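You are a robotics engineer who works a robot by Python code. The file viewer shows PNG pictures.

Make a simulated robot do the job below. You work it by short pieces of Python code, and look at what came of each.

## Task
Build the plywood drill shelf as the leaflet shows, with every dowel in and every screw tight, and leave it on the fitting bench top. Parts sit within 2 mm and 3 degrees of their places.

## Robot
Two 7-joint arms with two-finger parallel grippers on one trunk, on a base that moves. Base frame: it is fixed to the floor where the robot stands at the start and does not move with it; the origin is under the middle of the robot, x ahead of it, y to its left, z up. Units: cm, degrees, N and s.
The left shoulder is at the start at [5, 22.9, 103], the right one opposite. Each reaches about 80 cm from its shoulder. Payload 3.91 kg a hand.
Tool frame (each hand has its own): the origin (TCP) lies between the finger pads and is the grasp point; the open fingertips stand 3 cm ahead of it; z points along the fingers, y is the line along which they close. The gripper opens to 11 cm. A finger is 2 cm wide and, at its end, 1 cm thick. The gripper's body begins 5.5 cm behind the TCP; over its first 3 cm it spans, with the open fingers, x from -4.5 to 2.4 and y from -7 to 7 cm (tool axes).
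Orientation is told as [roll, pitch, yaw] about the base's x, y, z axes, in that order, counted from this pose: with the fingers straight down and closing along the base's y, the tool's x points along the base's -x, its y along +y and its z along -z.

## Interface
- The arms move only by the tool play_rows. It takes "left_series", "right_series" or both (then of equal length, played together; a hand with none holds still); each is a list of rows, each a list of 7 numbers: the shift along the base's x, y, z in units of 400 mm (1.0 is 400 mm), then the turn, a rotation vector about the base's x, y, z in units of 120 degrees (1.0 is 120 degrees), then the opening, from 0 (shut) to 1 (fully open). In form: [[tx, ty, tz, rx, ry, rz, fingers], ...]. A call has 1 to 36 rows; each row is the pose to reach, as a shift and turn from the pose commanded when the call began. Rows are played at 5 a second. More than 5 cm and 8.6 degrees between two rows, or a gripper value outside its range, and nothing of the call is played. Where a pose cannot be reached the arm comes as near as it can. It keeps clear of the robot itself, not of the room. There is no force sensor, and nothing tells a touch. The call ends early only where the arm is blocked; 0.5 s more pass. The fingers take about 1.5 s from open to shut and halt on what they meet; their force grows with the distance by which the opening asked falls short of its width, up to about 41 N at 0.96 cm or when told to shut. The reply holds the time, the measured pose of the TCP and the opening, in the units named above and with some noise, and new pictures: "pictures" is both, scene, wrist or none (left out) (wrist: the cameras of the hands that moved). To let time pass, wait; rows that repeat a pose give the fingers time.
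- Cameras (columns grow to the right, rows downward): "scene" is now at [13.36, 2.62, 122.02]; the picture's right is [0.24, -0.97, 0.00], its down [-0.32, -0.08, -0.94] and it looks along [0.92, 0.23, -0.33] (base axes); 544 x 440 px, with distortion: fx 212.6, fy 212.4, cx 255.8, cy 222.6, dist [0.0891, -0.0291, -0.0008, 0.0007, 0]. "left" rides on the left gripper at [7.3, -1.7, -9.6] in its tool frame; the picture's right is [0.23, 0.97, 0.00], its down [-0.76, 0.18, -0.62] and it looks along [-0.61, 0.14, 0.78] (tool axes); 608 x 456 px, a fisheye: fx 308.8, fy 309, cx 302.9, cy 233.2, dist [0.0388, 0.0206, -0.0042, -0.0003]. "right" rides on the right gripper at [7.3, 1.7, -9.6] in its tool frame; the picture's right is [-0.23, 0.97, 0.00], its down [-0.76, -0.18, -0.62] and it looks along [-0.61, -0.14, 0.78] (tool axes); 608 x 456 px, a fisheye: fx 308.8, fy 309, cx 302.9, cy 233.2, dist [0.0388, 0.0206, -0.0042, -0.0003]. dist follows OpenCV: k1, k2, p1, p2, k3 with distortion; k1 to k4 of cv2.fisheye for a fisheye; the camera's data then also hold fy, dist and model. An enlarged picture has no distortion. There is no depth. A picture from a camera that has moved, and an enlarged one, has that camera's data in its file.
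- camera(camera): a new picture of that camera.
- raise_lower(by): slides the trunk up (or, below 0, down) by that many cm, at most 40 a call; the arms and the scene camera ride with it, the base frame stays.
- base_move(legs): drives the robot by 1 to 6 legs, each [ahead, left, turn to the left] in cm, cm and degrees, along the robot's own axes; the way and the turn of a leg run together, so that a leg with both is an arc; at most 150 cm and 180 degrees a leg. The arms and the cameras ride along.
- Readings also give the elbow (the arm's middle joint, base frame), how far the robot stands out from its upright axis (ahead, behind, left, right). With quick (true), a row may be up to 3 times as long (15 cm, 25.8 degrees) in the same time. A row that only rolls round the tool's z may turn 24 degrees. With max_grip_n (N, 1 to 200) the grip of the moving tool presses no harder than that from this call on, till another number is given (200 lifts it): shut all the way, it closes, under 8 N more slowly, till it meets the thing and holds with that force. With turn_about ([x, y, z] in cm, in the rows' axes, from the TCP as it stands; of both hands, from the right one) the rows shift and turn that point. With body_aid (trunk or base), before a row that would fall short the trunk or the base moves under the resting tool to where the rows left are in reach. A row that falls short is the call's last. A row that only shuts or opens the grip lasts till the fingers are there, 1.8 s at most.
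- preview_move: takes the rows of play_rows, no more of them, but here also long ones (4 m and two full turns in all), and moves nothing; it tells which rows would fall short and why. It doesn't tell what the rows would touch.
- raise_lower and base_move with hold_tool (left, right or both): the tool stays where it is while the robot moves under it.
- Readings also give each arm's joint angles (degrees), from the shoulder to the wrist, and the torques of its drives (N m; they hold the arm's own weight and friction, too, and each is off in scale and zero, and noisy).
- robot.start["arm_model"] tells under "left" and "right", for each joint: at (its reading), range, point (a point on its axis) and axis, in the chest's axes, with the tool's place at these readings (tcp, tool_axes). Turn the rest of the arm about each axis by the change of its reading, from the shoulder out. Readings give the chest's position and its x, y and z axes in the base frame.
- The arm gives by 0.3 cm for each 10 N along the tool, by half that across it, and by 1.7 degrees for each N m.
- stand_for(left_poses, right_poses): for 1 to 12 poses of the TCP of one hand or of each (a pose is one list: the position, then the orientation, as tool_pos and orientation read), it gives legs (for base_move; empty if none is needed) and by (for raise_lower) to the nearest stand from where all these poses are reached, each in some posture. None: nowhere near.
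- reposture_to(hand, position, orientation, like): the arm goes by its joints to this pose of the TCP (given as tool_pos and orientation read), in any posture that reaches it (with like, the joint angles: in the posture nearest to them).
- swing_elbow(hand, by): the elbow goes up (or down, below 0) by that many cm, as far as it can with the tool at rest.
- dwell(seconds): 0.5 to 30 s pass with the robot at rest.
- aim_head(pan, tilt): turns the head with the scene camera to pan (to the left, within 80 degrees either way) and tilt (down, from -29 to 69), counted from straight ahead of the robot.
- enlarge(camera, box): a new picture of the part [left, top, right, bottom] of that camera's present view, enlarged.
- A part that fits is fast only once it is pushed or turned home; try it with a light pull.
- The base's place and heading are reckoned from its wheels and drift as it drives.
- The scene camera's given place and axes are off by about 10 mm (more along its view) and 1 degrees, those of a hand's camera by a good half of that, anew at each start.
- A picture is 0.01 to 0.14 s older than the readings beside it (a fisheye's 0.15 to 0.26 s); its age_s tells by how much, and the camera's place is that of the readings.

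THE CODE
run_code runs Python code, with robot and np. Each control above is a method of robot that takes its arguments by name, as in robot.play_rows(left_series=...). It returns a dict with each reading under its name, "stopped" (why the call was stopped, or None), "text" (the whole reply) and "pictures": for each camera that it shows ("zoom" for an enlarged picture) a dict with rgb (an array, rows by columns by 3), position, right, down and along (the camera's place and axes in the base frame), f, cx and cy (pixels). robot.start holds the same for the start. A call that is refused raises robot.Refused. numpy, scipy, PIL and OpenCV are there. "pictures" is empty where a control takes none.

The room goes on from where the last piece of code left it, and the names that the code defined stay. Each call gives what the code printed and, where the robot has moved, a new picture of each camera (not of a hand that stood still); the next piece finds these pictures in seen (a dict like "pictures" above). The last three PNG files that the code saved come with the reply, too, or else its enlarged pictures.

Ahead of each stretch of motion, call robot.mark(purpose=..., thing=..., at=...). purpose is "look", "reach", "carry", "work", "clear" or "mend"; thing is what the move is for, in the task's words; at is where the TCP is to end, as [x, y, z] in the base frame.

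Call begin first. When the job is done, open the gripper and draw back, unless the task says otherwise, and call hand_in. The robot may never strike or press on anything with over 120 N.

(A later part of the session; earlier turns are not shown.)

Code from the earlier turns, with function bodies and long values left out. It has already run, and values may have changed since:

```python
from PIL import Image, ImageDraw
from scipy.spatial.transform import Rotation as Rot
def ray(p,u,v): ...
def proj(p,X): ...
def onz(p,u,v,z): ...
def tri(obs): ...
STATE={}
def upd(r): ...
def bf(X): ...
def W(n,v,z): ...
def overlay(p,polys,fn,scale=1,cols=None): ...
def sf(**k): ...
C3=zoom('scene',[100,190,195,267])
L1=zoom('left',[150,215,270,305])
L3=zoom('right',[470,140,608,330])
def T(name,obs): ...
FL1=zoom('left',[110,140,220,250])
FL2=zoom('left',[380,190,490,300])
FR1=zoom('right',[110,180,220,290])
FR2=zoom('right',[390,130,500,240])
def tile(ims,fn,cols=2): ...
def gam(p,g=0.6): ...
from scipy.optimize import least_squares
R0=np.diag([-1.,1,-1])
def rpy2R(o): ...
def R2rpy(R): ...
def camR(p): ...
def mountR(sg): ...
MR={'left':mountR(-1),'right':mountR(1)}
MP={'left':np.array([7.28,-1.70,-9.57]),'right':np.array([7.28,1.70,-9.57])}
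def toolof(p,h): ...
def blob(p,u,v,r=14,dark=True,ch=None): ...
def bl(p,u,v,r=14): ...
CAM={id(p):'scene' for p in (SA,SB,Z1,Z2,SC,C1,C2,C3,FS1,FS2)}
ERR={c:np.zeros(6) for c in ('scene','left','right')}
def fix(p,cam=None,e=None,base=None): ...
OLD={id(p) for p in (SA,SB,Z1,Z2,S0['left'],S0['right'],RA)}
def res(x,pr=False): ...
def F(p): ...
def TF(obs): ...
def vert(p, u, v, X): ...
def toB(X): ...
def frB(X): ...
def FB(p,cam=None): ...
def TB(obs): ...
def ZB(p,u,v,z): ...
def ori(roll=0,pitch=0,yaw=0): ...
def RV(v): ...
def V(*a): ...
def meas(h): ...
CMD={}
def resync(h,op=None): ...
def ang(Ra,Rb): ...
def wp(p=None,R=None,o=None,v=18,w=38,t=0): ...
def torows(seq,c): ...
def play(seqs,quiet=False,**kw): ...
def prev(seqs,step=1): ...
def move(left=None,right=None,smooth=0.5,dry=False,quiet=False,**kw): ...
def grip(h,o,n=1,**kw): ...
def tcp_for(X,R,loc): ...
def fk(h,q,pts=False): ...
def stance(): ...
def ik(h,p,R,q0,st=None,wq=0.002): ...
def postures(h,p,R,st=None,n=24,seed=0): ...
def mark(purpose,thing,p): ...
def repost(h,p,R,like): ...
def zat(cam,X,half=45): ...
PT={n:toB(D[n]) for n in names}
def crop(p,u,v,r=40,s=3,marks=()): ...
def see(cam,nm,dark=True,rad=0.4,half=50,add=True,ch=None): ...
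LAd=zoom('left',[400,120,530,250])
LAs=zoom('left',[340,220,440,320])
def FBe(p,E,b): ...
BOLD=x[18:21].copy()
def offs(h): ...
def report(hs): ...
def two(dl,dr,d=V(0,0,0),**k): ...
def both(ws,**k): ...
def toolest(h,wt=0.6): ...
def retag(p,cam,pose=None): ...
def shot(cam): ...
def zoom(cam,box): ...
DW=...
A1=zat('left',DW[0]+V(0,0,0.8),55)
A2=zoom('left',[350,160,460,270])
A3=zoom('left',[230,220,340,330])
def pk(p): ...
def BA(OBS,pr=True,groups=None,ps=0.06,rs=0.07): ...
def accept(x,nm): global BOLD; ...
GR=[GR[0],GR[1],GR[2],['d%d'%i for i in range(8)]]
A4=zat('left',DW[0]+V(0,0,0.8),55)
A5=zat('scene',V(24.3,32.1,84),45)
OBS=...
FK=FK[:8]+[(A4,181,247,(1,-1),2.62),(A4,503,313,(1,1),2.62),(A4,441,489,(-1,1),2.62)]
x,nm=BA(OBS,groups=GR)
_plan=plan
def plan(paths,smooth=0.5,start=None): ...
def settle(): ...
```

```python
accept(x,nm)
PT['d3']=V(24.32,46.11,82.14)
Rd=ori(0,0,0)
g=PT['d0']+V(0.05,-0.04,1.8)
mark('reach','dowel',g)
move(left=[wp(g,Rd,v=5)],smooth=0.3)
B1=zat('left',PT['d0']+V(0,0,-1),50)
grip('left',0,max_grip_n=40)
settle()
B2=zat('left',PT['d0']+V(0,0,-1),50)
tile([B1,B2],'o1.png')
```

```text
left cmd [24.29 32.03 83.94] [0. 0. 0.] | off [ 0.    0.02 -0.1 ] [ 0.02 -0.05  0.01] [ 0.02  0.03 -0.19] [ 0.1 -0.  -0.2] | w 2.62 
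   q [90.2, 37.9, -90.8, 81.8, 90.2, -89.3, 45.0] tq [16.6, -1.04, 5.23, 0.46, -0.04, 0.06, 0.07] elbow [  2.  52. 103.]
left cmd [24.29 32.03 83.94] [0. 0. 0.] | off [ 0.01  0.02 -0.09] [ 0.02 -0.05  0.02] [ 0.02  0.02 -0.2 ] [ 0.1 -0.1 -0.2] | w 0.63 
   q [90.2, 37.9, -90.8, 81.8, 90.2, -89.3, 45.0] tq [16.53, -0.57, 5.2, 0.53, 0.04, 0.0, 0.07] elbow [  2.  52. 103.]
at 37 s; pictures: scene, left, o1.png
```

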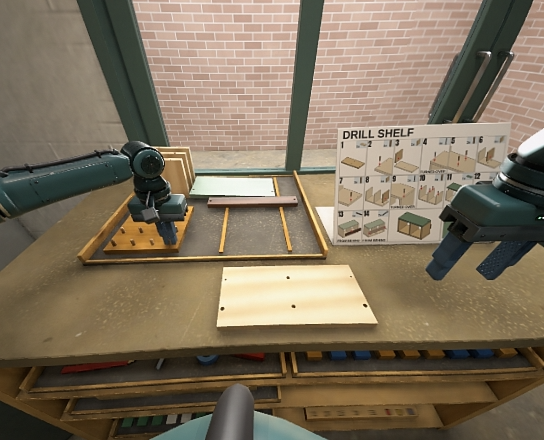

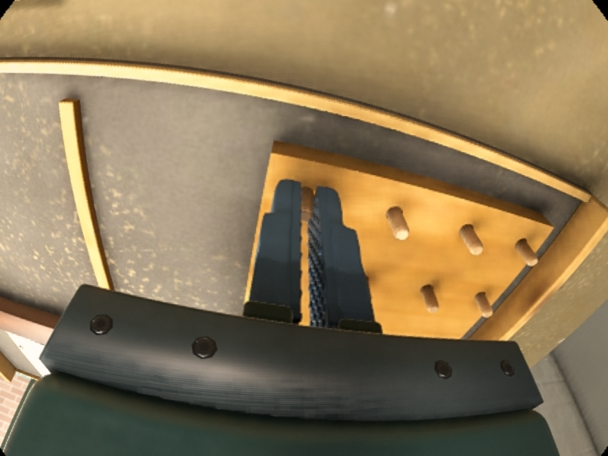

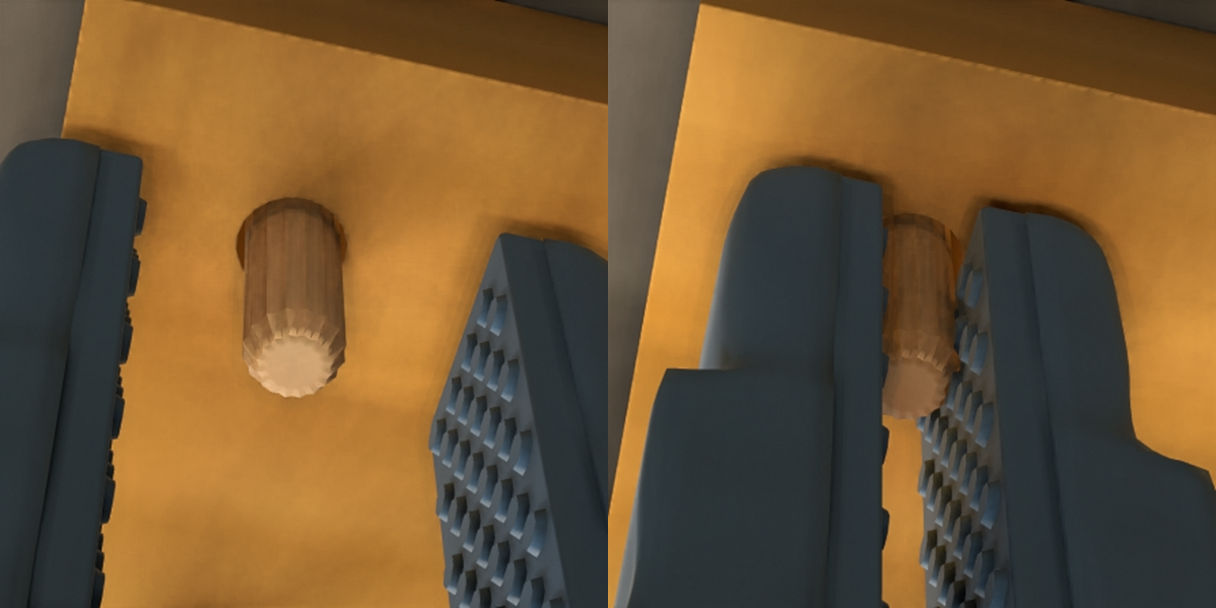

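```python
def intool(p,X):
    P,R=p['tool']; return R.T@(np.array(X)-P)
print('dowel top in tool',intool(B1,ZB(B1,296,365,82.14)),'hole',intool(B1,ZB(B1,292,245,80.25)))
ZT=79.25
HM={'hL':V(-3.5,14.2,0),'hMf':V(-3.5,0,0),'hMb':V(3.5,0,0),'hR':V(-3.5,-14.2,0),'sL':V(3.5,14.2,0),'sR':V(3.5,-14.2,0)}
BRD=[V(9.45,3.0,ZT),ori(0,0,0)@R0]
def find(cam,X,rad=0.4,half=45,dark=True,search=0.3,ch=None):
    p=zat(cam,X,half); q=FB(p); u,v=proj(q,X)[0]; px=p['f']/((X-q['position'])@q['along'])
    a,b=blob(p,u,v,int((rad*1.4+search)*px),dark,ch); a,b=blob(p,a,b,int((rad*1.5+0.05)*px+3),dark,ch)
    r=int(max(20,1.0*px)); return p,a,b,crop(p,u,v,r,max(1,100//r),[((u,v),'red'),((a,b),'lime')]).resize((200,200))
def fitpose(obs,pose,model,dof='xyzr',pr=True):
    def mk(x):
        return [pose[0]+x[:3],RV(x[3:6])@pose[1]]
    idx=[{'x':0,'y':1,'z':2,'a':3,'b':4,'r':5}[c] for c in dof]
    qs=[FB(o[0]) for o in obs]
    def res(y):
        x=np.zeros(6);x[idx]=y;P,R=mk(x);out=[]
        for q,(p,n,u,v) in zip(qs,obs):
            X=P+R@model[n]; out+=list((proj(q,X)[0]-[u,v])/(p['f']/((X-q['position'])@q['along']))*10)
        return np.array(out)
    s=least_squares(res,np.zeros(len(idx))); x=np.zeros(6);x[idx]=s.x; new=mk(x)
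    if pr: print('fit',new[0],Rot.from_matrix(new[1]).as_euler('xyz',degrees=True),'res mm',res(s.x))
    return new
def board(cam,nms,dof='xyzr',search=0.3,pose=None,model=None):
    pose=pose or BRD; model=model or HM; obs=[];ims=[]
    for n in nms:
        p,a,b,im=find(cam,pose[0]+pose[1]@model[n],0.2 if n[0]=='s' else 0.42,search=search); obs.append((p,n,a,b)); ims.append(im)
    return fitpose(obs,pose,model,dof),obs,ims
BRD,obs,ims=board('scene',list(HM),search=0.4)
H=BRD[0]+BRD[1]@HM['hL']; print(H)
hov=V(H[0],H[1],ZT+0.9+3.0+1.8)
mark('carry','dowel',hov-V(0,0,2))
move(left=[wp(CMD['left'][0]+V(0,0,2.2),v=6),wp(V(21,29.5,87.5),v=14),wp(hov+V(1,1,1.2),v=16),wp(hov,v=6)])
settle()
E1=zat('left',H+V(0,0,0.5),50);E2=zat('scene',H+V(0,0,1),45)
tile(ims,'o2.png',6);tile([E1,E2],'o1.png')
```

```text
dowel top in tool [ 0.22 -0.06  1.77] hole [ 0.11 -0.05  3.66]
fit [ 9.33  3.02 79.67] [0.   0.   0.02] res mm [ 0.07  0.04  0.12  0.16  0.03 -0.16 -0.06  0.05 -0.09 -0.11 -0.06  0.01]
[ 5.82 17.22 79.67]
left cmd [ 5.82 17.22 84.95] [0. 0. 0.] | off [-0.03  0.08  0.04] [-0.08  0.01  0.02] [ 0.07 -0.05 -0.24] [ 0.1 -0.1 -0.2] | w 0.63 
   q [92.4, 28.3, -90.6, 117.8, 92.0, -89.6, 90.6] tq [12.72, -0.01, 4.58, 0.71, -0.03, 0.13, 0.05] elbow [  4.  47. 104.]
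at 41 s; pictures: scene, left, o2.png, o1.png
```

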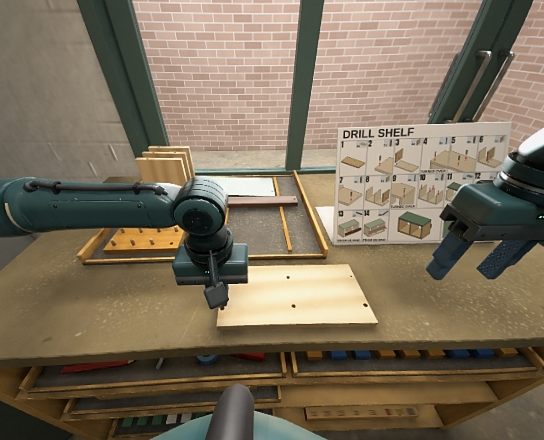

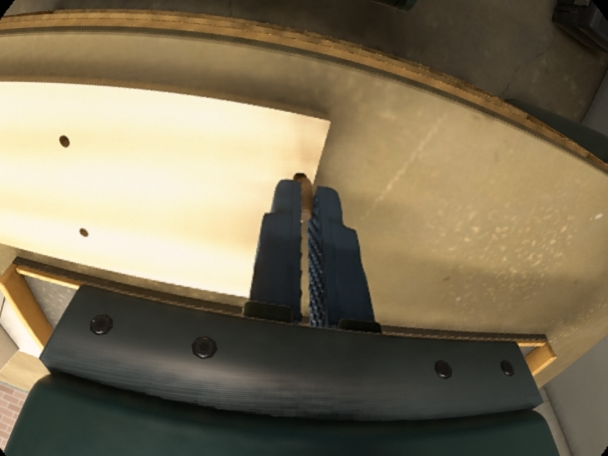

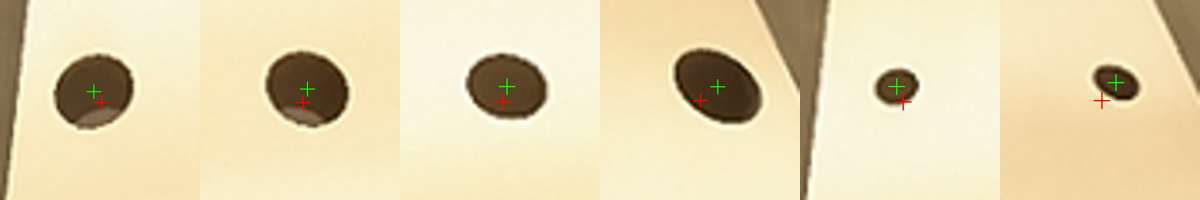

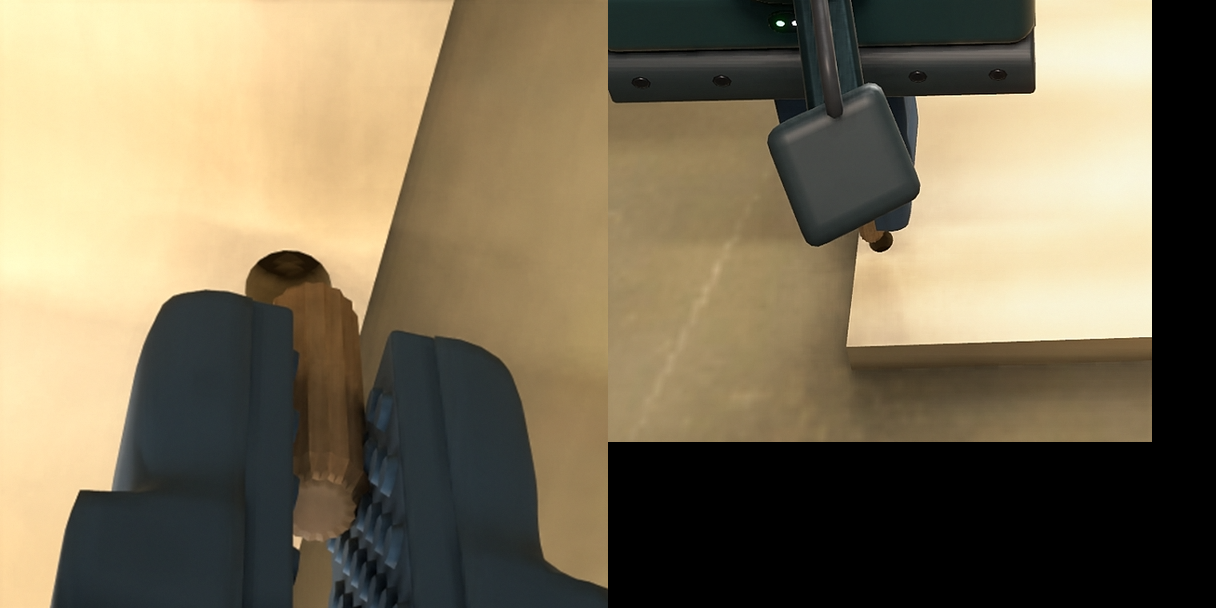

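```python
_,obs,ims=board('left',['hMf','hMb'],dof='xy')
obs.append((E1,'hL',289,289))
BL=fitpose(obs,BRD,HM,'xyzr')
H=BL[0]+BL[1]@HM['hL']; print('hole',H,'in tool',intool(E1,H))
tt=np.linspace(0,2*np.pi,40)
def circ(c,R,r): return np.array(c)+r*(np.outer(np.cos(tt),R[:,0])+np.outer(np.sin(tt),R[:,1]))
P,R=E1['tool']
def dowel_polys(P,R,top,L=3.0): return [circ(P+R@(top+V(0,0,dz)),R,r) for dz,r in((0,0.27),(0.2,0.4),(L-0.2,0.4),(L,0.27))]
overlay(FB(E1),dowel_polys(P,R,V(0.2,0,1.75))+[circ(H,np.eye(3),0.41)],'o1.png',2)
ER=zoom('right',[508,70,608,190])
Image.fromarray(ER['rgb']).save('o2.png')
```

```text
fit [ 9.35  3.1  79.67] [0.   0.   0.02] res mm [-0.19 -0.49  0.19  0.65]
fit [ 9.51  2.9  79.43] [0.   0.   0.01] res mm [ 0.01 -0.1   0.03  0.09 -0.04  0.02]
hole [ 6.01 17.1  79.43] in tool [-0.21 -0.17  5.54]
at 41 s; pictures: o1.png, o2.png
```

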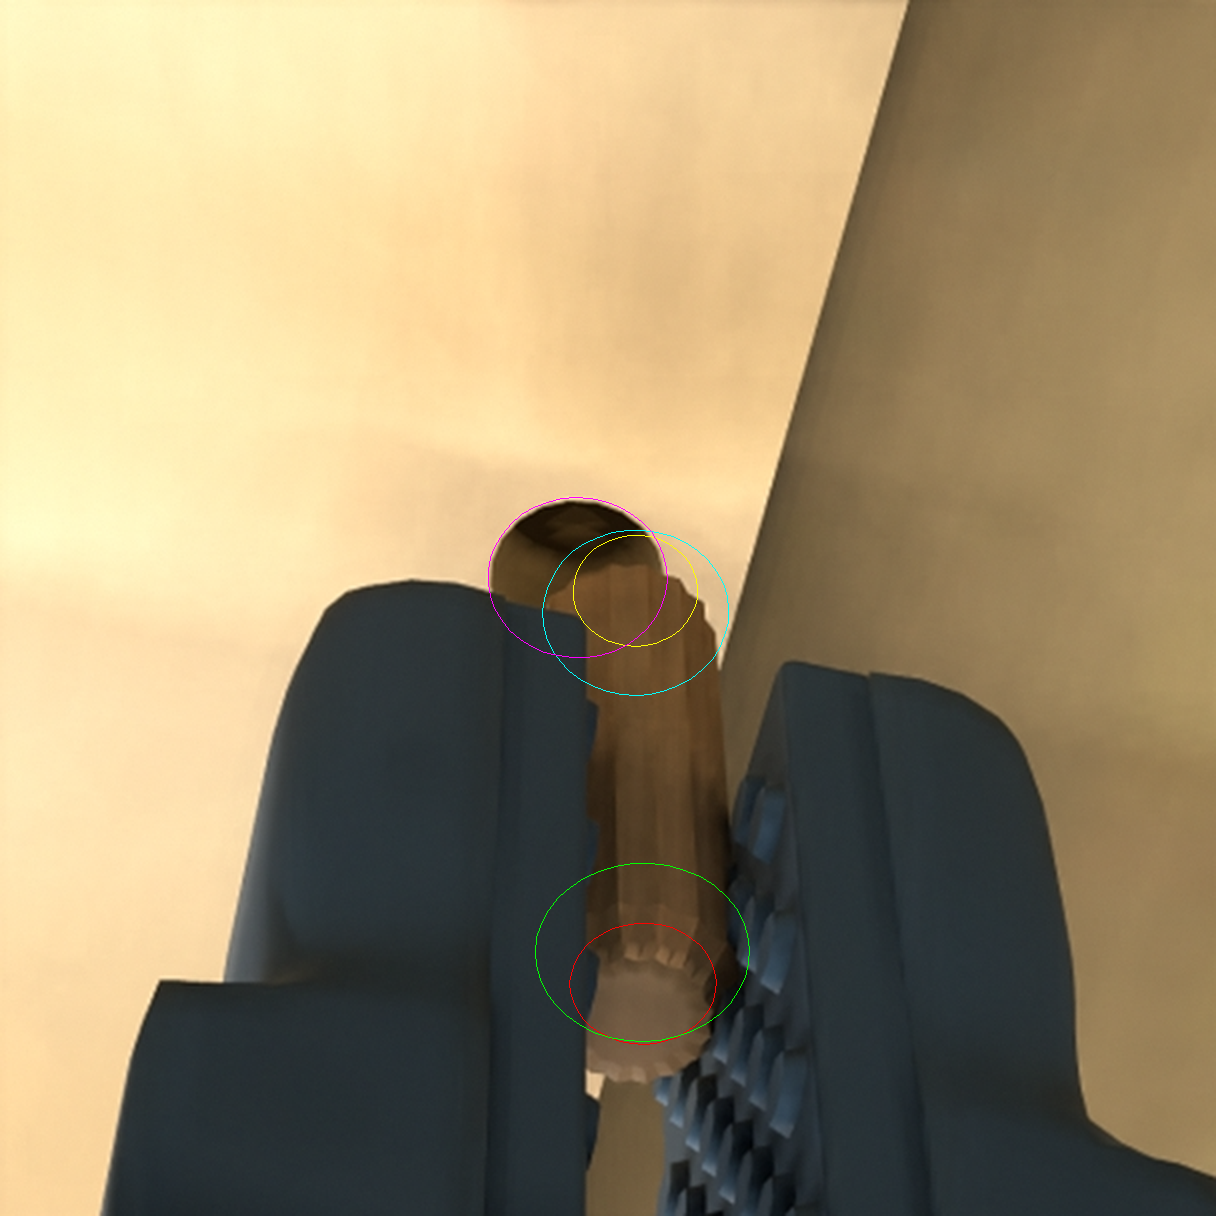

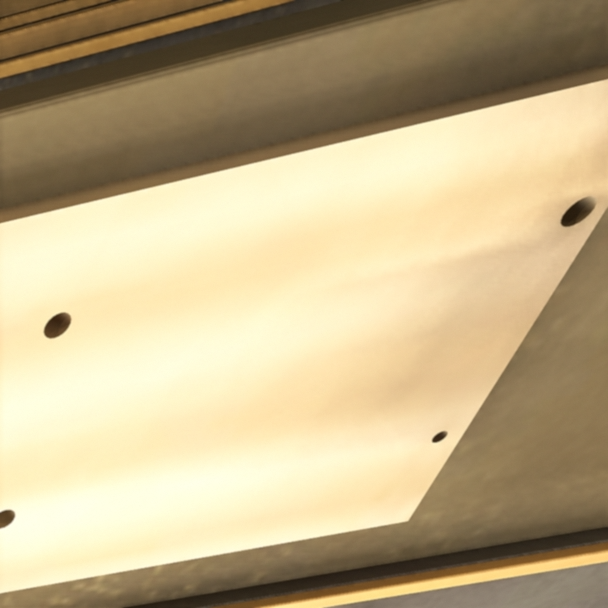

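```python
dt=V(0.05,-0.02,1.75)
def shift(h,d,v=3,R=None,smooth=0.2,**k):
    return move(**{h:[wp(CMD[h][0]+np.array(d,float),R,v=v)]},smooth=smooth,**k)
e=intool(E1,H)-(dt+V(0,0,3.0)); d=E1['tool'][1]@e; print(d)
shift('left',d+V(0,0,0.2)); settle()
def ovl(p,polys,fn,c=None,r=120,s=3):
    q=FB(p); u,v=proj(q,c)[0] if c is not None else (304,304); u0,v0=int(u)-r,int(v)-r
    im=Image.fromarray(p['rgb']).crop((u0,v0,u0+2*r,v0+2*r)).resize((2*r*s,2*r*s),Image.BICUBIC); d=ImageDraw.Draw(im)
    cs=['red','lime','cyan','yellow','magenta','orange','white']
    for i,P in enumerate(polys):
        uv=(proj(q,P)-[u0,v0]+0.5)*s
        if len(uv)==1: x,y=uv[0]; d.line([x-5,y,x+5,y],fill=cs[i%7]); d.line([x,y-5,x,y+5],fill=cs[i%7])
        else: d.line([tuple(x) for x in uv],fill=cs[i%7])
    if fn: im.save(fn)
    return im
BL2,obs,ims=board('left',['hMf','hMb'],dof='xy',pose=BL)
H=BL2[0]+BL2[1]@HM['hL']
E1=zat('left',H+V(0,0,1),50);P,R=E1['tool'];print('hole in tool',intool(E1,H))
ovl(E1,dowel_polys(P,R,dt)+[circ(H,np.eye(3),0.41)],'o1.png',H+V(0,0,1.2),190,2)
```

```text
[ 0.26 -0.15 -0.79]
left cmd [ 6.08 17.07 84.36] [0. 0. 0.] | off [-0.09 -0.03  0.02] [-0.    0.1  -0.03] [ 0.06 -0.03 -0.28] [ 0.1 -0.  -0.2] | w 0.63 
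   q [91.6, 28.0, -91.2, 117.1, 91.1, -89.1, 90.2] tq [13.35, -0.75, 4.68, 0.57, -0.09, 0.14, 0.09] elbow [  4.  47. 104.]
fit [ 9.57  2.79 79.43] [0.   0.   0.01] res mm [ 0.05  0.13 -0.05 -0.18]
hole in tool [-0.01 -0.11  4.94]
at 42 s; pictures: scene, left, o1.png
```

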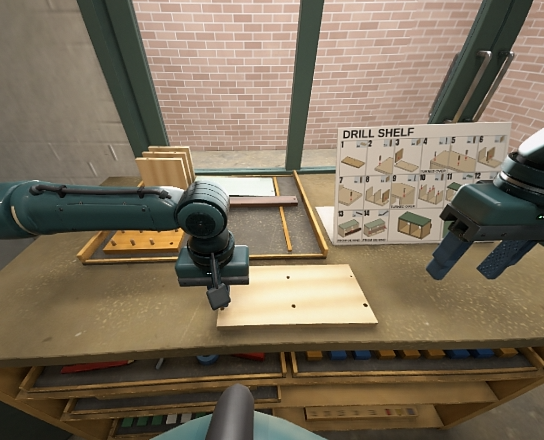

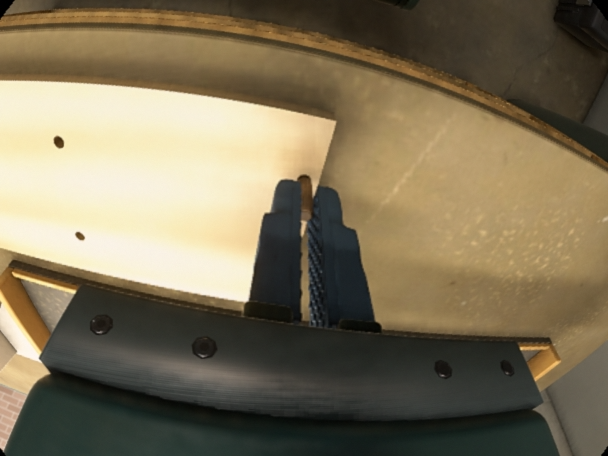

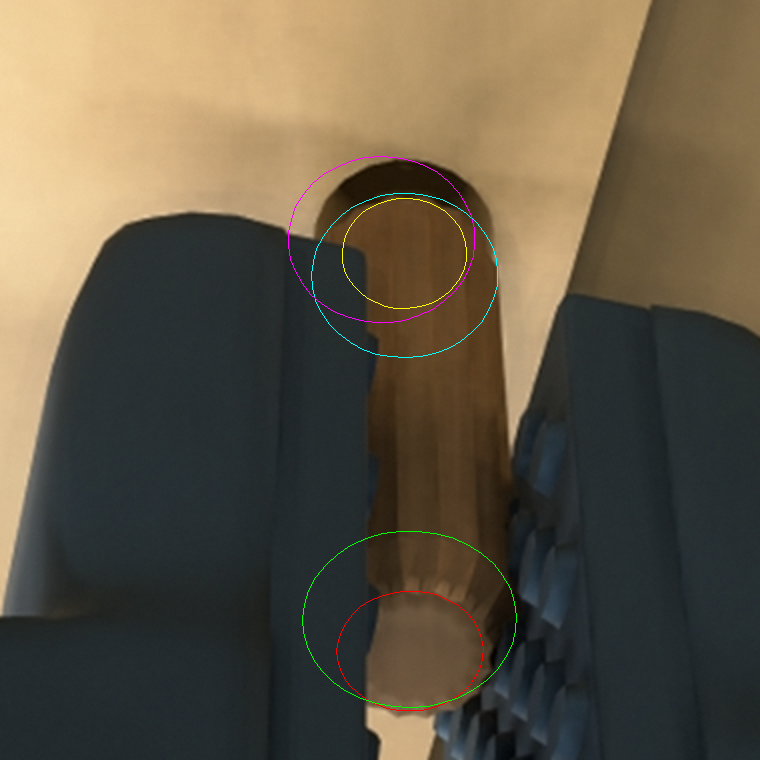

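```python
mark('work','dowel',CMD['left'][0]+V(0,0,-1.6))
shift('left',V(0.02,0,-1.3),v=1.5)
E1=zat('left',H+V(0,0,1),50);P,R=E1['tool']
ovl(E1,dowel_polys(P,R,dt),'o1.png',H+V(0,0,1.2),190,2)
```

```text
left cmd [ 6.1  17.07 83.06] [0. 0. 0.] | off [-0.09  0.14  0.45] [-0.1   0.07  0.61] [ 0.05 -0.05 -0.2 ] [ 0.1 -0.1 -0.2] | w 0.63 
   q [90.7, 27.9, -91.8, 117.0, 89.8, -88.5, 90.1] tq [9.92, -1.41, 3.03, -0.25, -0.18, 0.34, 0.08] elbow [  4.  47. 104.]
at 43 s; pictures: scene, left, o1.png
```

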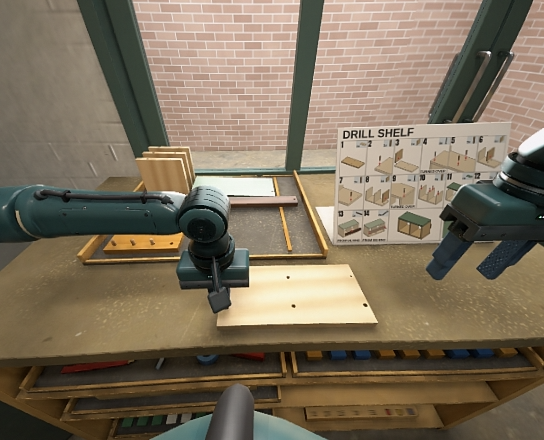

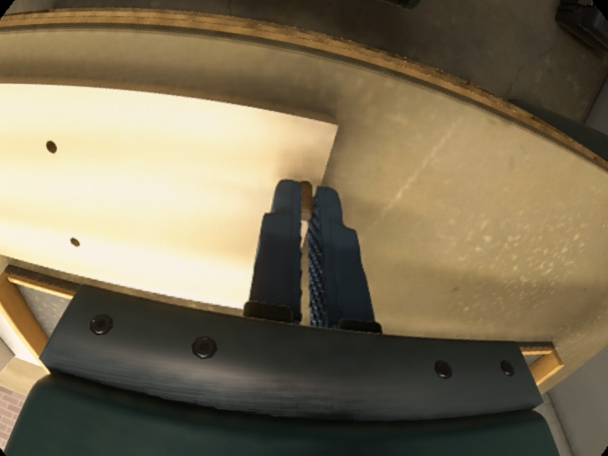

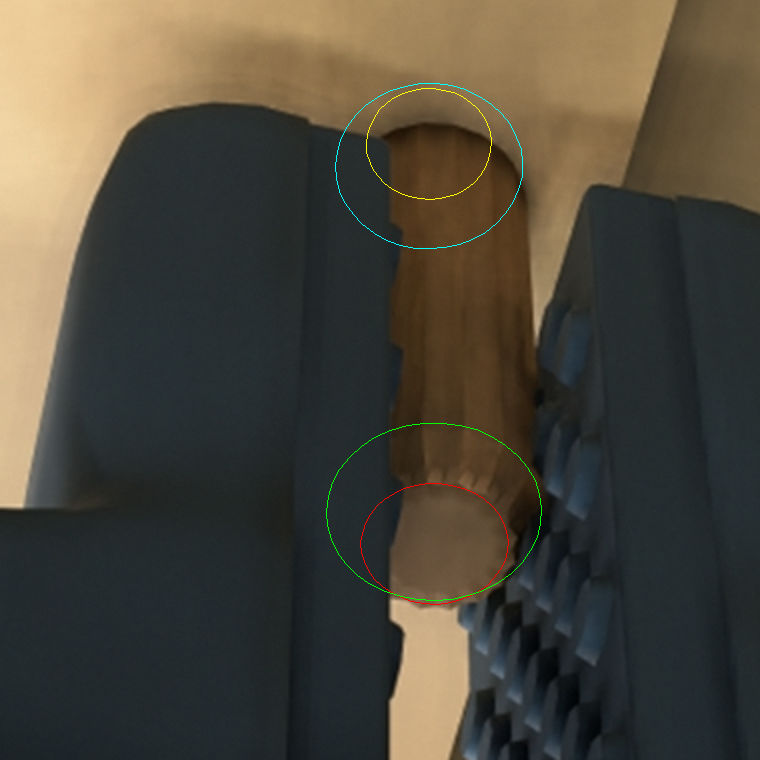

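```python
def jac(h,q):
    X,R=fk(h,q); J=np.zeros((6,7))
    for i in range(7):
        q2=np.array(q,float); q2[i]+=0.01; X2,R2=fk(h,q2)
        J[:3,i]=(X2-X)/100/np.radians(0.01); J[3:,i]=Rot.from_matrix(R2@R.T).as_rotvec()/np.radians(0.01)
    return J
def force(h,tq0):
    J=jac(h,STATE[h+'_joint angles']); d=np.array(STATE[h+'_joint torques'])-tq0
    Wt=np.diag(1/V(0.5,0.5,0.3,0.2,0.08,0.08,0.04))
    f=np.linalg.lstsq(np.vstack([Wt@J.T,np.diag([0,0,0,2,2,2.])]),np.concatenate([Wt@d,np.zeros(6)]),rcond=None)[0]
    Q=RV([0,0,stance()[3]]); return Q@f[:3],Q@f[3:]
tq0=V(13.0,-0.4,4.63,0.64,-0.06,0.13,0.07)
print('F',force('left',tq0))
for i in range(2):
    shift('left',V(0,0,-0.55),v=2); print('F',force('left',tq0),'z',toolest('left')[0])
    _,obs,ims=board('left',['hMf','hMb'],dof='xyz',pose=BL)
```

```text
F (array([ 2.9 , -3.96, -7.56]), array([0.51, 0.43, 0.01]))
left cmd [ 6.1  17.07 82.51] [0. 0. 0.] | off [-0.03  0.17  0.69] [-0.1   0.09  0.8 ] [ 0.14 -0.13 -0.17] [ 0.1 -0.2 -0.2] | w 0.63 
   q [90.4, 27.9, -92.0, 117.0, 89.3, -88.3, 90.1] tq [6.78, -0.74, 1.68, 0.1, -0.39, 0.77, 0.02] elbow [  4.  47. 103.]
F (array([  2.03,  -2.65, -15.01]), array([-0.17,  0.08, -0.05])) z [ 6.04 17.2  83.26]
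fit [ 9.49  2.97 79.41] [0.   0.   0.01] res mm [ 0.03 -0.01 -0.03  0.01]
left cmd [ 6.1  17.07 81.96] [0. 0. 0.] | off [-0.08  0.09  1.02] [-0.01  0.09  0.95] [ 0.07 -0.26 -0.27] [-0.  -0.4 -0.2] | w 0.63 
   q [90.0, 27.9, -92.3, 116.9, 88.7, -88.0, 90.0] tq [5.24, -0.88, 0.65, 0.29, -0.51, 1.12, 0.07] elbow [  4.  47. 103.]
F (array([  1.24,  -3.37, -19.91]), array([-0.39, -0.19, -0.  ])) z [ 6.05 17.16 82.95]
fit [ 9.48  2.93 79.44] [0.   0.   0.01] res mm [-0.01  0.    0.01 -0.  ]
at 45 s; pictures: scene, left, 244_zoom.png, 251_zoom.png, 255_zoom.png
```

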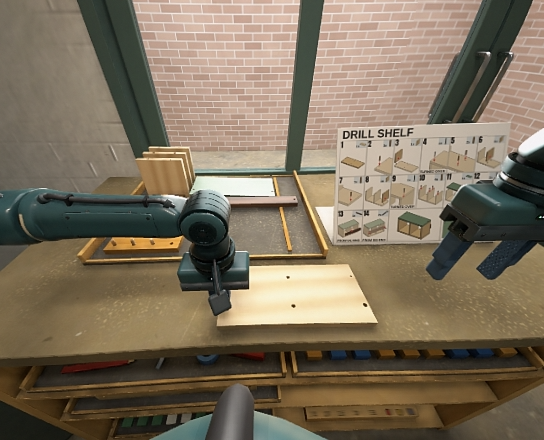

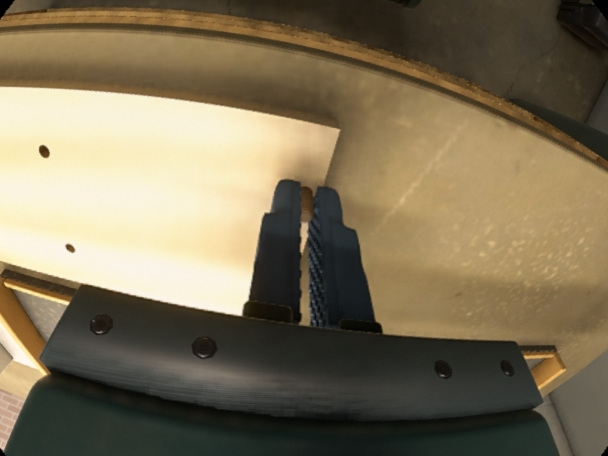

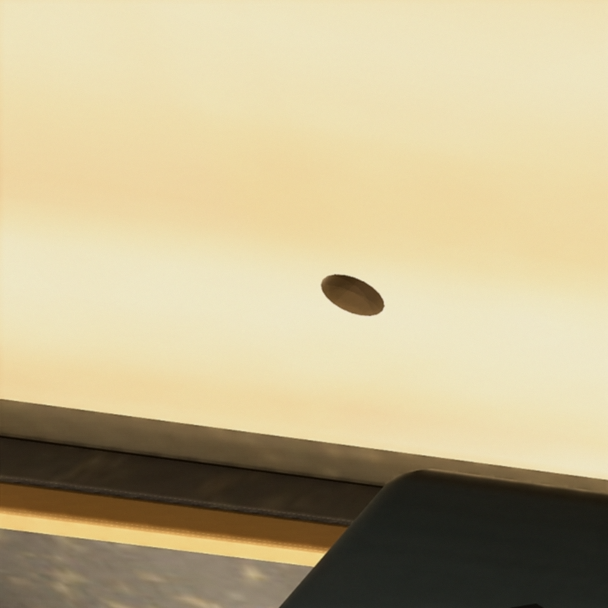

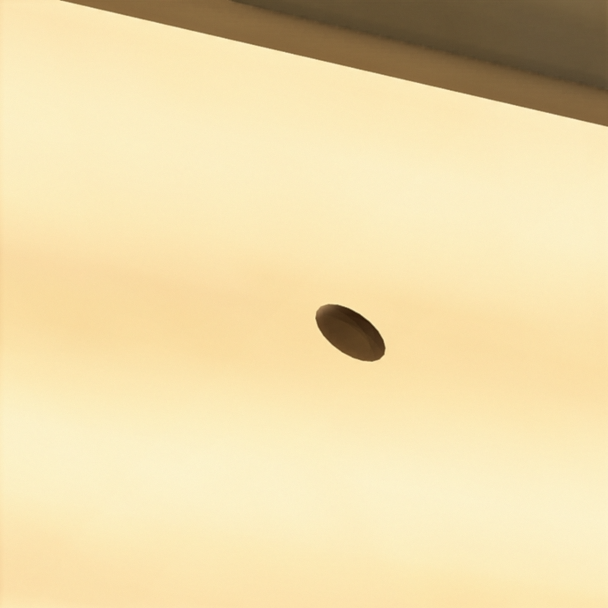

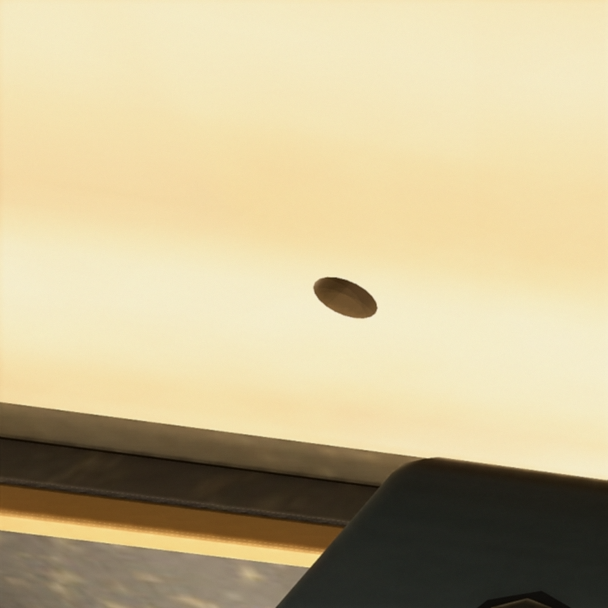

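```python
E1=zat('left',H+V(0,0,1),50);P,R=E1['tool']
i1=ovl(E1,dowel_polys(P,R,dt),None,H+V(0,0,1.0),150,2)
shift('left',V(0,0,-0.6),v=2); print('F',force('left',tq0),'z',toolest('left')[0])
_,obs,ims=board('left',['hMf','hMb'],dof='xyz',pose=BL)
E1=zat('left',H+V(0,0,1),50);P,R=E1['tool']
i2=ovl(E1,dowel_polys(P,R,dt),None,H+V(0,0,1.0),150,2)
tile([i1,i2],'o1.png')
```

```text
left cmd [ 6.1  17.07 81.36] [0. 0. 0.] | off [-0.03  0.1   1.08] [0.02 0.04 1.09] [-0.11 -0.25 -0.16] [-0.1 -0.3 -0.2] | w 0.64 
   q [89.5, 28.0, -92.6, 116.9, 88.1, -87.6, 90.0] tq [4.48, -1.57, -0.1, -0.01, -0.42, 1.01, -0.02] elbow [  4.  47. 103.]
F (array([  2.23,  -5.11, -22.16]), array([ 0.03,  0.08, -0.09])) z [ 6.09 17.14 82.45]
fit [ 9.49  2.91 79.36] [0.   0.   0.01] res mm [ 0.11 -0.05 -0.11  0.05]
at 46 s; pictures: scene, left, o1.png
```

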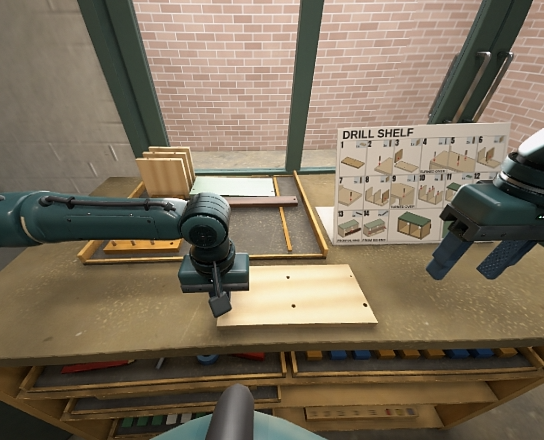

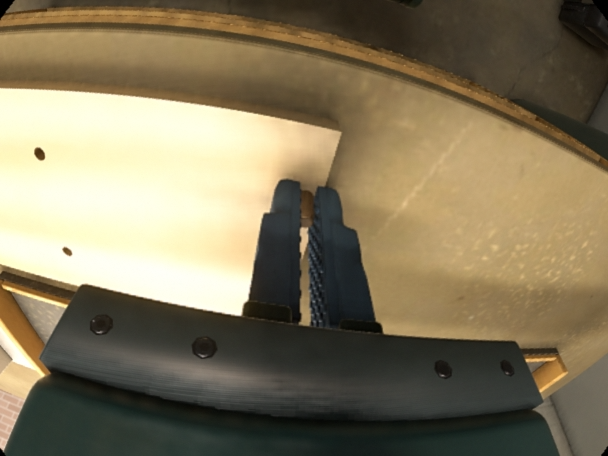

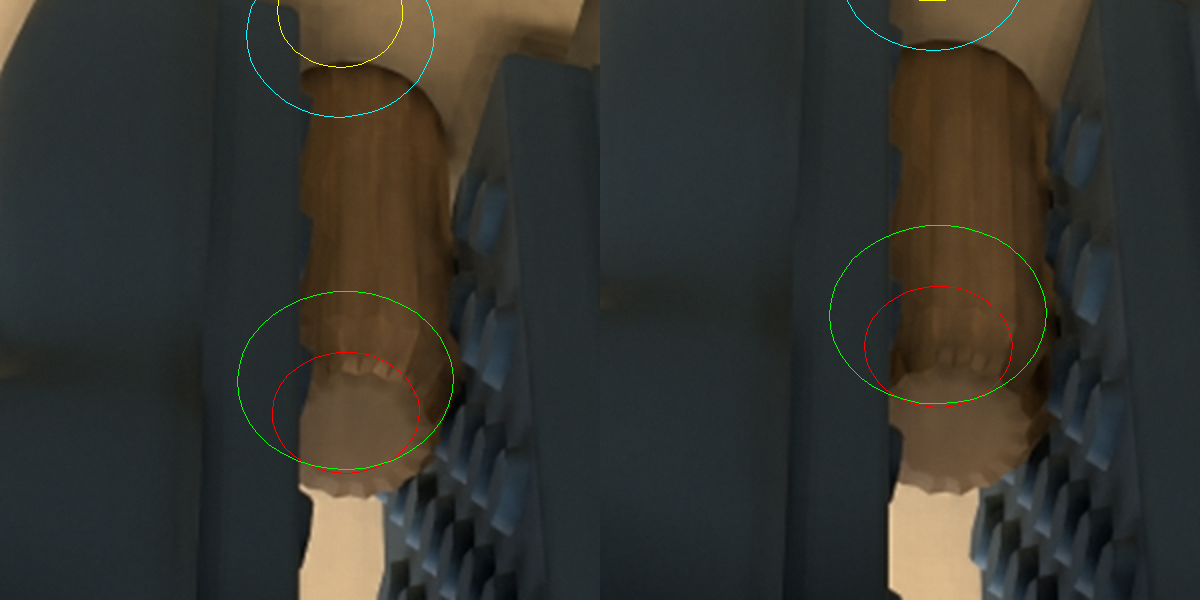

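```python
z0=toolest('left')[0][2]
mark('work','dowel',V(6.1,17.1,z0+0.6))
move(left=[wp(V(6.1,17.1,z0+0.6),v=3)],smooth=0.2); print('F',force('left',tq0),'z',toolest('left')[0])
E1=zat('left',H+V(0,0,1),50);P,R=E1['tool']
i2=ovl(E1,dowel_polys(P,R,dt),None,H+V(0,0,1.4),150,2)
E2=zat('scene',V(3,17,79),45)
old=[o for o in OBS if o[1]=='hL' and CAM[id(o[0])]=='left'][-1][0]
Xh=ZB(old,*[o for o in OBS if o[0] is old][0][2:],81.07)
i3=ovl(old,[circ(Xh-V(0,0,dz),np.eye(3),0.4) for dz in(0,0.8,1.0,1.2,1.4)],None,Xh,75,4)
tile([i2,E2,i3],'o1.png',3)
```

```text
left cmd [ 6.1  17.1  83.05] [0. 0. 0.] | off [ 0.05  0.08 -0.06] [0.07 0.06 0.12] [ 0.47 -0.   -0.25] [ 0.5 -0.  -0.2] | w 0.63 
   q [90.8, 27.7, -93.0, 116.8, 89.5, -87.8, 90.1] tq [14.37, -0.73, 5.27, 0.83, 0.04, 0.21, 0.03] elbow [  4.  47. 103.]
F (array([-0.45, -0.55,  2.83]), array([ 0.03,  0.01, -0.04])) z [ 6.14 17.14 83.07]
at 47 s; pictures: scene, left, o1.png
```

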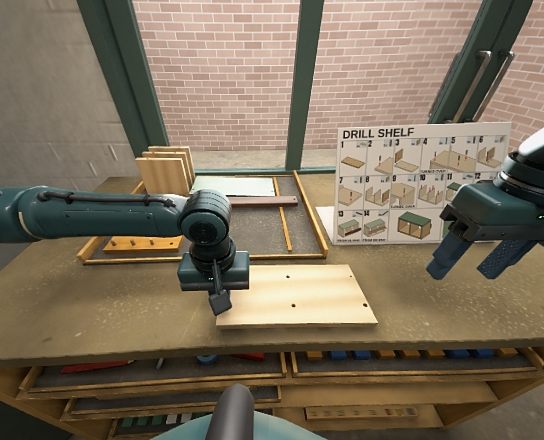

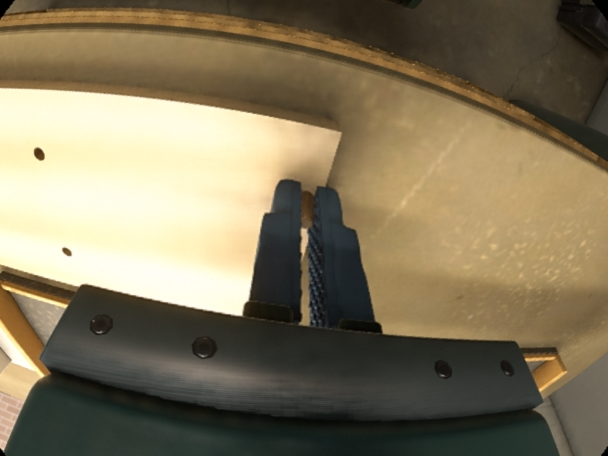

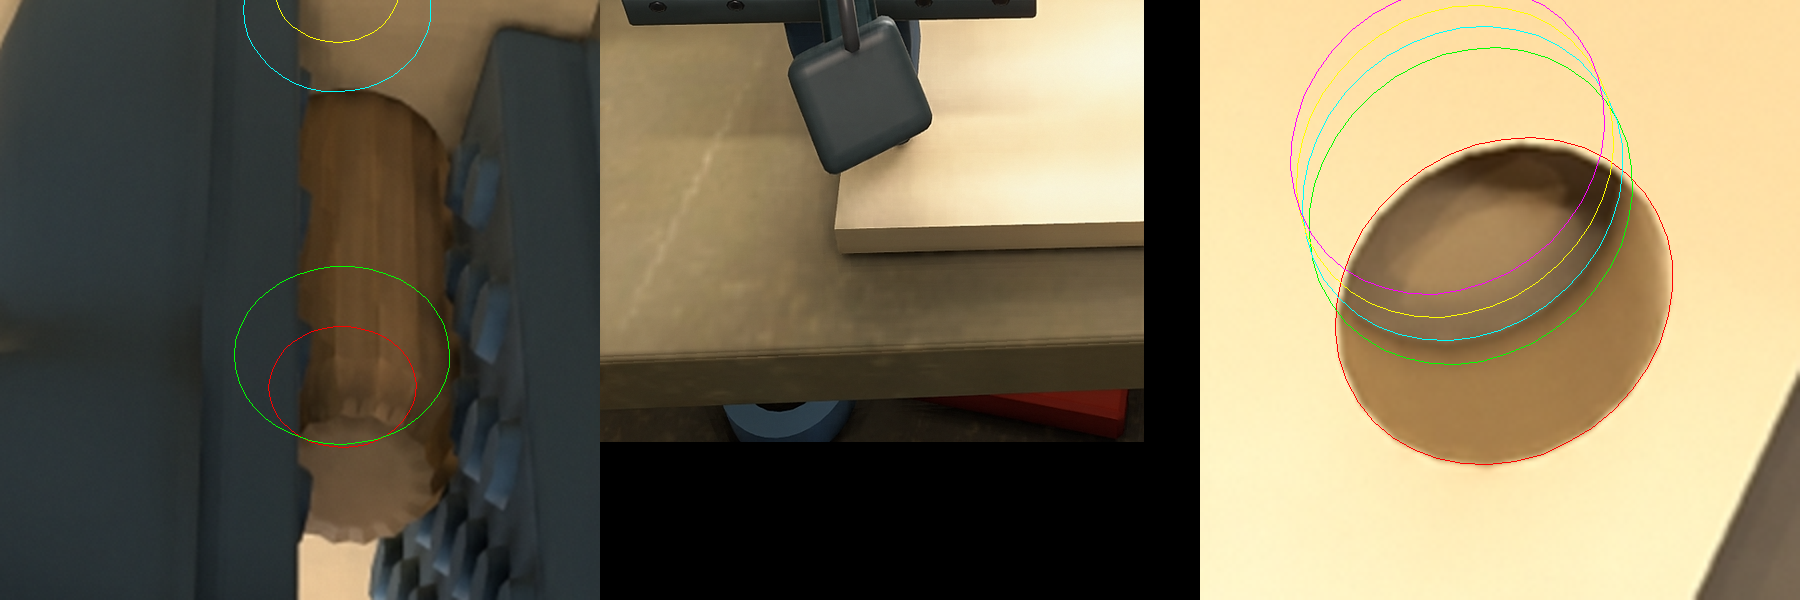

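```python
mark('clear','dowel',V(6.1,17.1,86))
move(left=[wp(V(6.08,17.12,z0+0.05),v=3),wp(o=2.6,t=0.5),wp(V(6.08,17.12,z0+3),v=7)],smooth=0.2)
settle()
BL,obs,ims=board('left',['hMf','hMb'],dof='xyz',pose=BL)
H=BL[0]+BL[1]@HM['hL']
E1=zat('left',H+V(0,0,1),45)
ovl(E1,[circ(H,np.eye(3),0.4)]+[circ(H+V(0,0,z),np.eye(3),0.27) for z in(1.8,2.0,2.2)],'o1.png',H+V(0,0,1),150,3)
def sweep(h,p,R,st,q0,sw):
    # the posture with the elbow at a given turn about the shoulder-wrist line (0 = up, + = outward)
    sg=1 if h=='left' else -1; Q=RV([0,0,st[3]]); S=st[:3]+Q@V(5,22.9*sg,0); Wr=np.array(p)-19*R[:,2]
    d=Wr-S; L=np.linalg.norm(d); d=d/L
    if L>61.05: return None,L
    up=V(0,0,1)-d*d[2]; up/=np.linalg.norm(up); out=np.cross(up,d)*sg
    a=(31.0**2-30.07**2+L*L)/(2*L); E=S+a*d+np.sqrt(max(0,31**2-a*a))*(np.cos(np.radians(sw))*up+np.sin(np.radians(sw))*out)
    pc=Q.T@(p-st[:3]);Rc=Q.T@R;Ec=Q.T@(E-st[:3])
    def f(q):
        X,Rt,P=fk(h,q,True); return np.concatenate([X-pc,0.3*Rot.from_matrix(Rt@Rc.T).as_rotvec(degrees=True),0.3*(P[3]-Ec)])
    u=(Ec-V(5,22.9*sg,0))/31; q0=np.array(q0,float); q0[0]=np.degrees(np.arctan2(u[0],-u[2])); q0[1]=np.degrees(np.arcsin(np.clip(u[1]*sg,-1,1))); q0[2]=np.clip(-q0[0],-140,140)
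    s=least_squares(f,q0,max_nfev=100); q=(s.x+180)%360-180
    return q,L,E
for st in (V(-30,27,123,-55),V(-30,27,113,-55)):
    print(st)
    for nm_,p,R in [('upr1',V(51.3,40.3,93),ori(0,0,-90)),('place',V(9.5,17.1,93),ori()),('yawed',V(9.5,-11.3,93),ori(0,0,-180)),('screw',V(40.2,45,85.3),ori()),('dowel',V(24.3,41,84),ori()),('dowelM',V(6,3,83),ori()),('flipscrew',V(6,-11.3,100),ori())]:
        for sw in (70,100):
            o=sweep('left',p,R,st,[90,30,-90,80,90,-90,40],sw); print(' ',nm_,sw,None if o[0] is None else o[0].round(0),round(o[1],1))
```

```text
left cmd [ 6.08 17.12 85.45] [0. 0. 0.] | off [0.07 0.17 0.06] [-0.06  0.13  0.08] [0.04 0.02 0.08] [-0.  -0.1 -0. ] | w 2.58 
   q [92.8, 28.1, -90.2, 117.2, 92.7, -89.9, 90.4] tq [14.05, -0.89, 4.63, 0.19, 0.07, 0.0, 0.14] elbow [  4.  47. 105.]
fit [ 9.51  2.95 79.45] [0.   0.   0.01] res mm [ 0.03 -0.01 -0.03  0.01]
[-30.  27. 123. -55.]
  upr1 70 [ 72.  66. -94.  18. 108. -77. -85.] 60.8
  upr1 100 [ 61.  65. -55.  18.  78. -81. -85.] 60.8
  place 70 [ 107.   66. -135.  132.   74.  -64.  122.] 28.3
  place 100 [ 33.  68. -53. 132.  65. -90. 113.] 28.3
  yawed 70 [  91.   18. -114.   72.   99.  -68.  -74.] 51.8
  yawed 100 [ 73.  21. -83.  72.  75. -86. -75.] 51.8
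  screw 70 [-45.  80.  17.  68.  94. -62.  27.] 52.8
  screw 100 [-25.  65.  24.  68.  70. -79.  24.] 52.8
  dowel 70 [-79.  67.  44. 109.  72. -58.  58.] 38.6
  dowel 100 [-50.  48.  37. 109.  59. -80.  47.] 38.6
  dowelM 70 [  83.   34. -121.  101.   75.  -57.  128.] 41.7
  dowelM 100 [ 55.  40. -85. 101.  60. -79. 119.] 41.7
  flipscrew 70 [  99.   18. -112.   79.  103.  -74.  112.] 49.6
  flipscrew 100 [ 79.  20. -81.  79.  79. -93. 113.] 49.6
[-30.  27. 113. -55.]
  upr1 70 [ 104.   73. -123.   31.  109.  -84.  -79.] 59.8
  upr1 100 [ 77.  74. -68.  31.  80. -92. -79.] 59.8
  place 70 [ 137.   66. -144.  137.   95.  -70.  117.] 26.1
  place 100 [ 56.  72. -55. 137.  85. -99. 117.] 26.1
  yawed 70 [ 102.   21. -111.   76.  105.  -77.  -74.] 50.6
  yawed 100 [ 83.  22. -80.  76.  81. -95. -73.] 50.6
  screw 70 [-111.   78.   88.   77.   99.  -70.   29.] 50.2
  screw 100 [-44.  70.  48.  77.  76. -89.  28.] 50.2
  dowel 70 [-105.   62.   79.  119.   84.  -65.   56.] 34.5
  dowel 100 [-61.  52.  57. 119.  70. -90.  51.] 34.5
  dowelM 70 [  97.   38. -120.  111.   86.  -64.  127.] 37.7
  dowelM 100 [ 65.  43. -81. 111.  70. -89. 122.] 37.7
  flipscrew 70 [ 109.   19. -108.   78.  110.  -83.  111.] 49.8
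  flipscrew 100 [  89.   20.  -78.   78.   87. -102.  113.] 49.8
at 49 s; pictures: scene, left, o1.png
```

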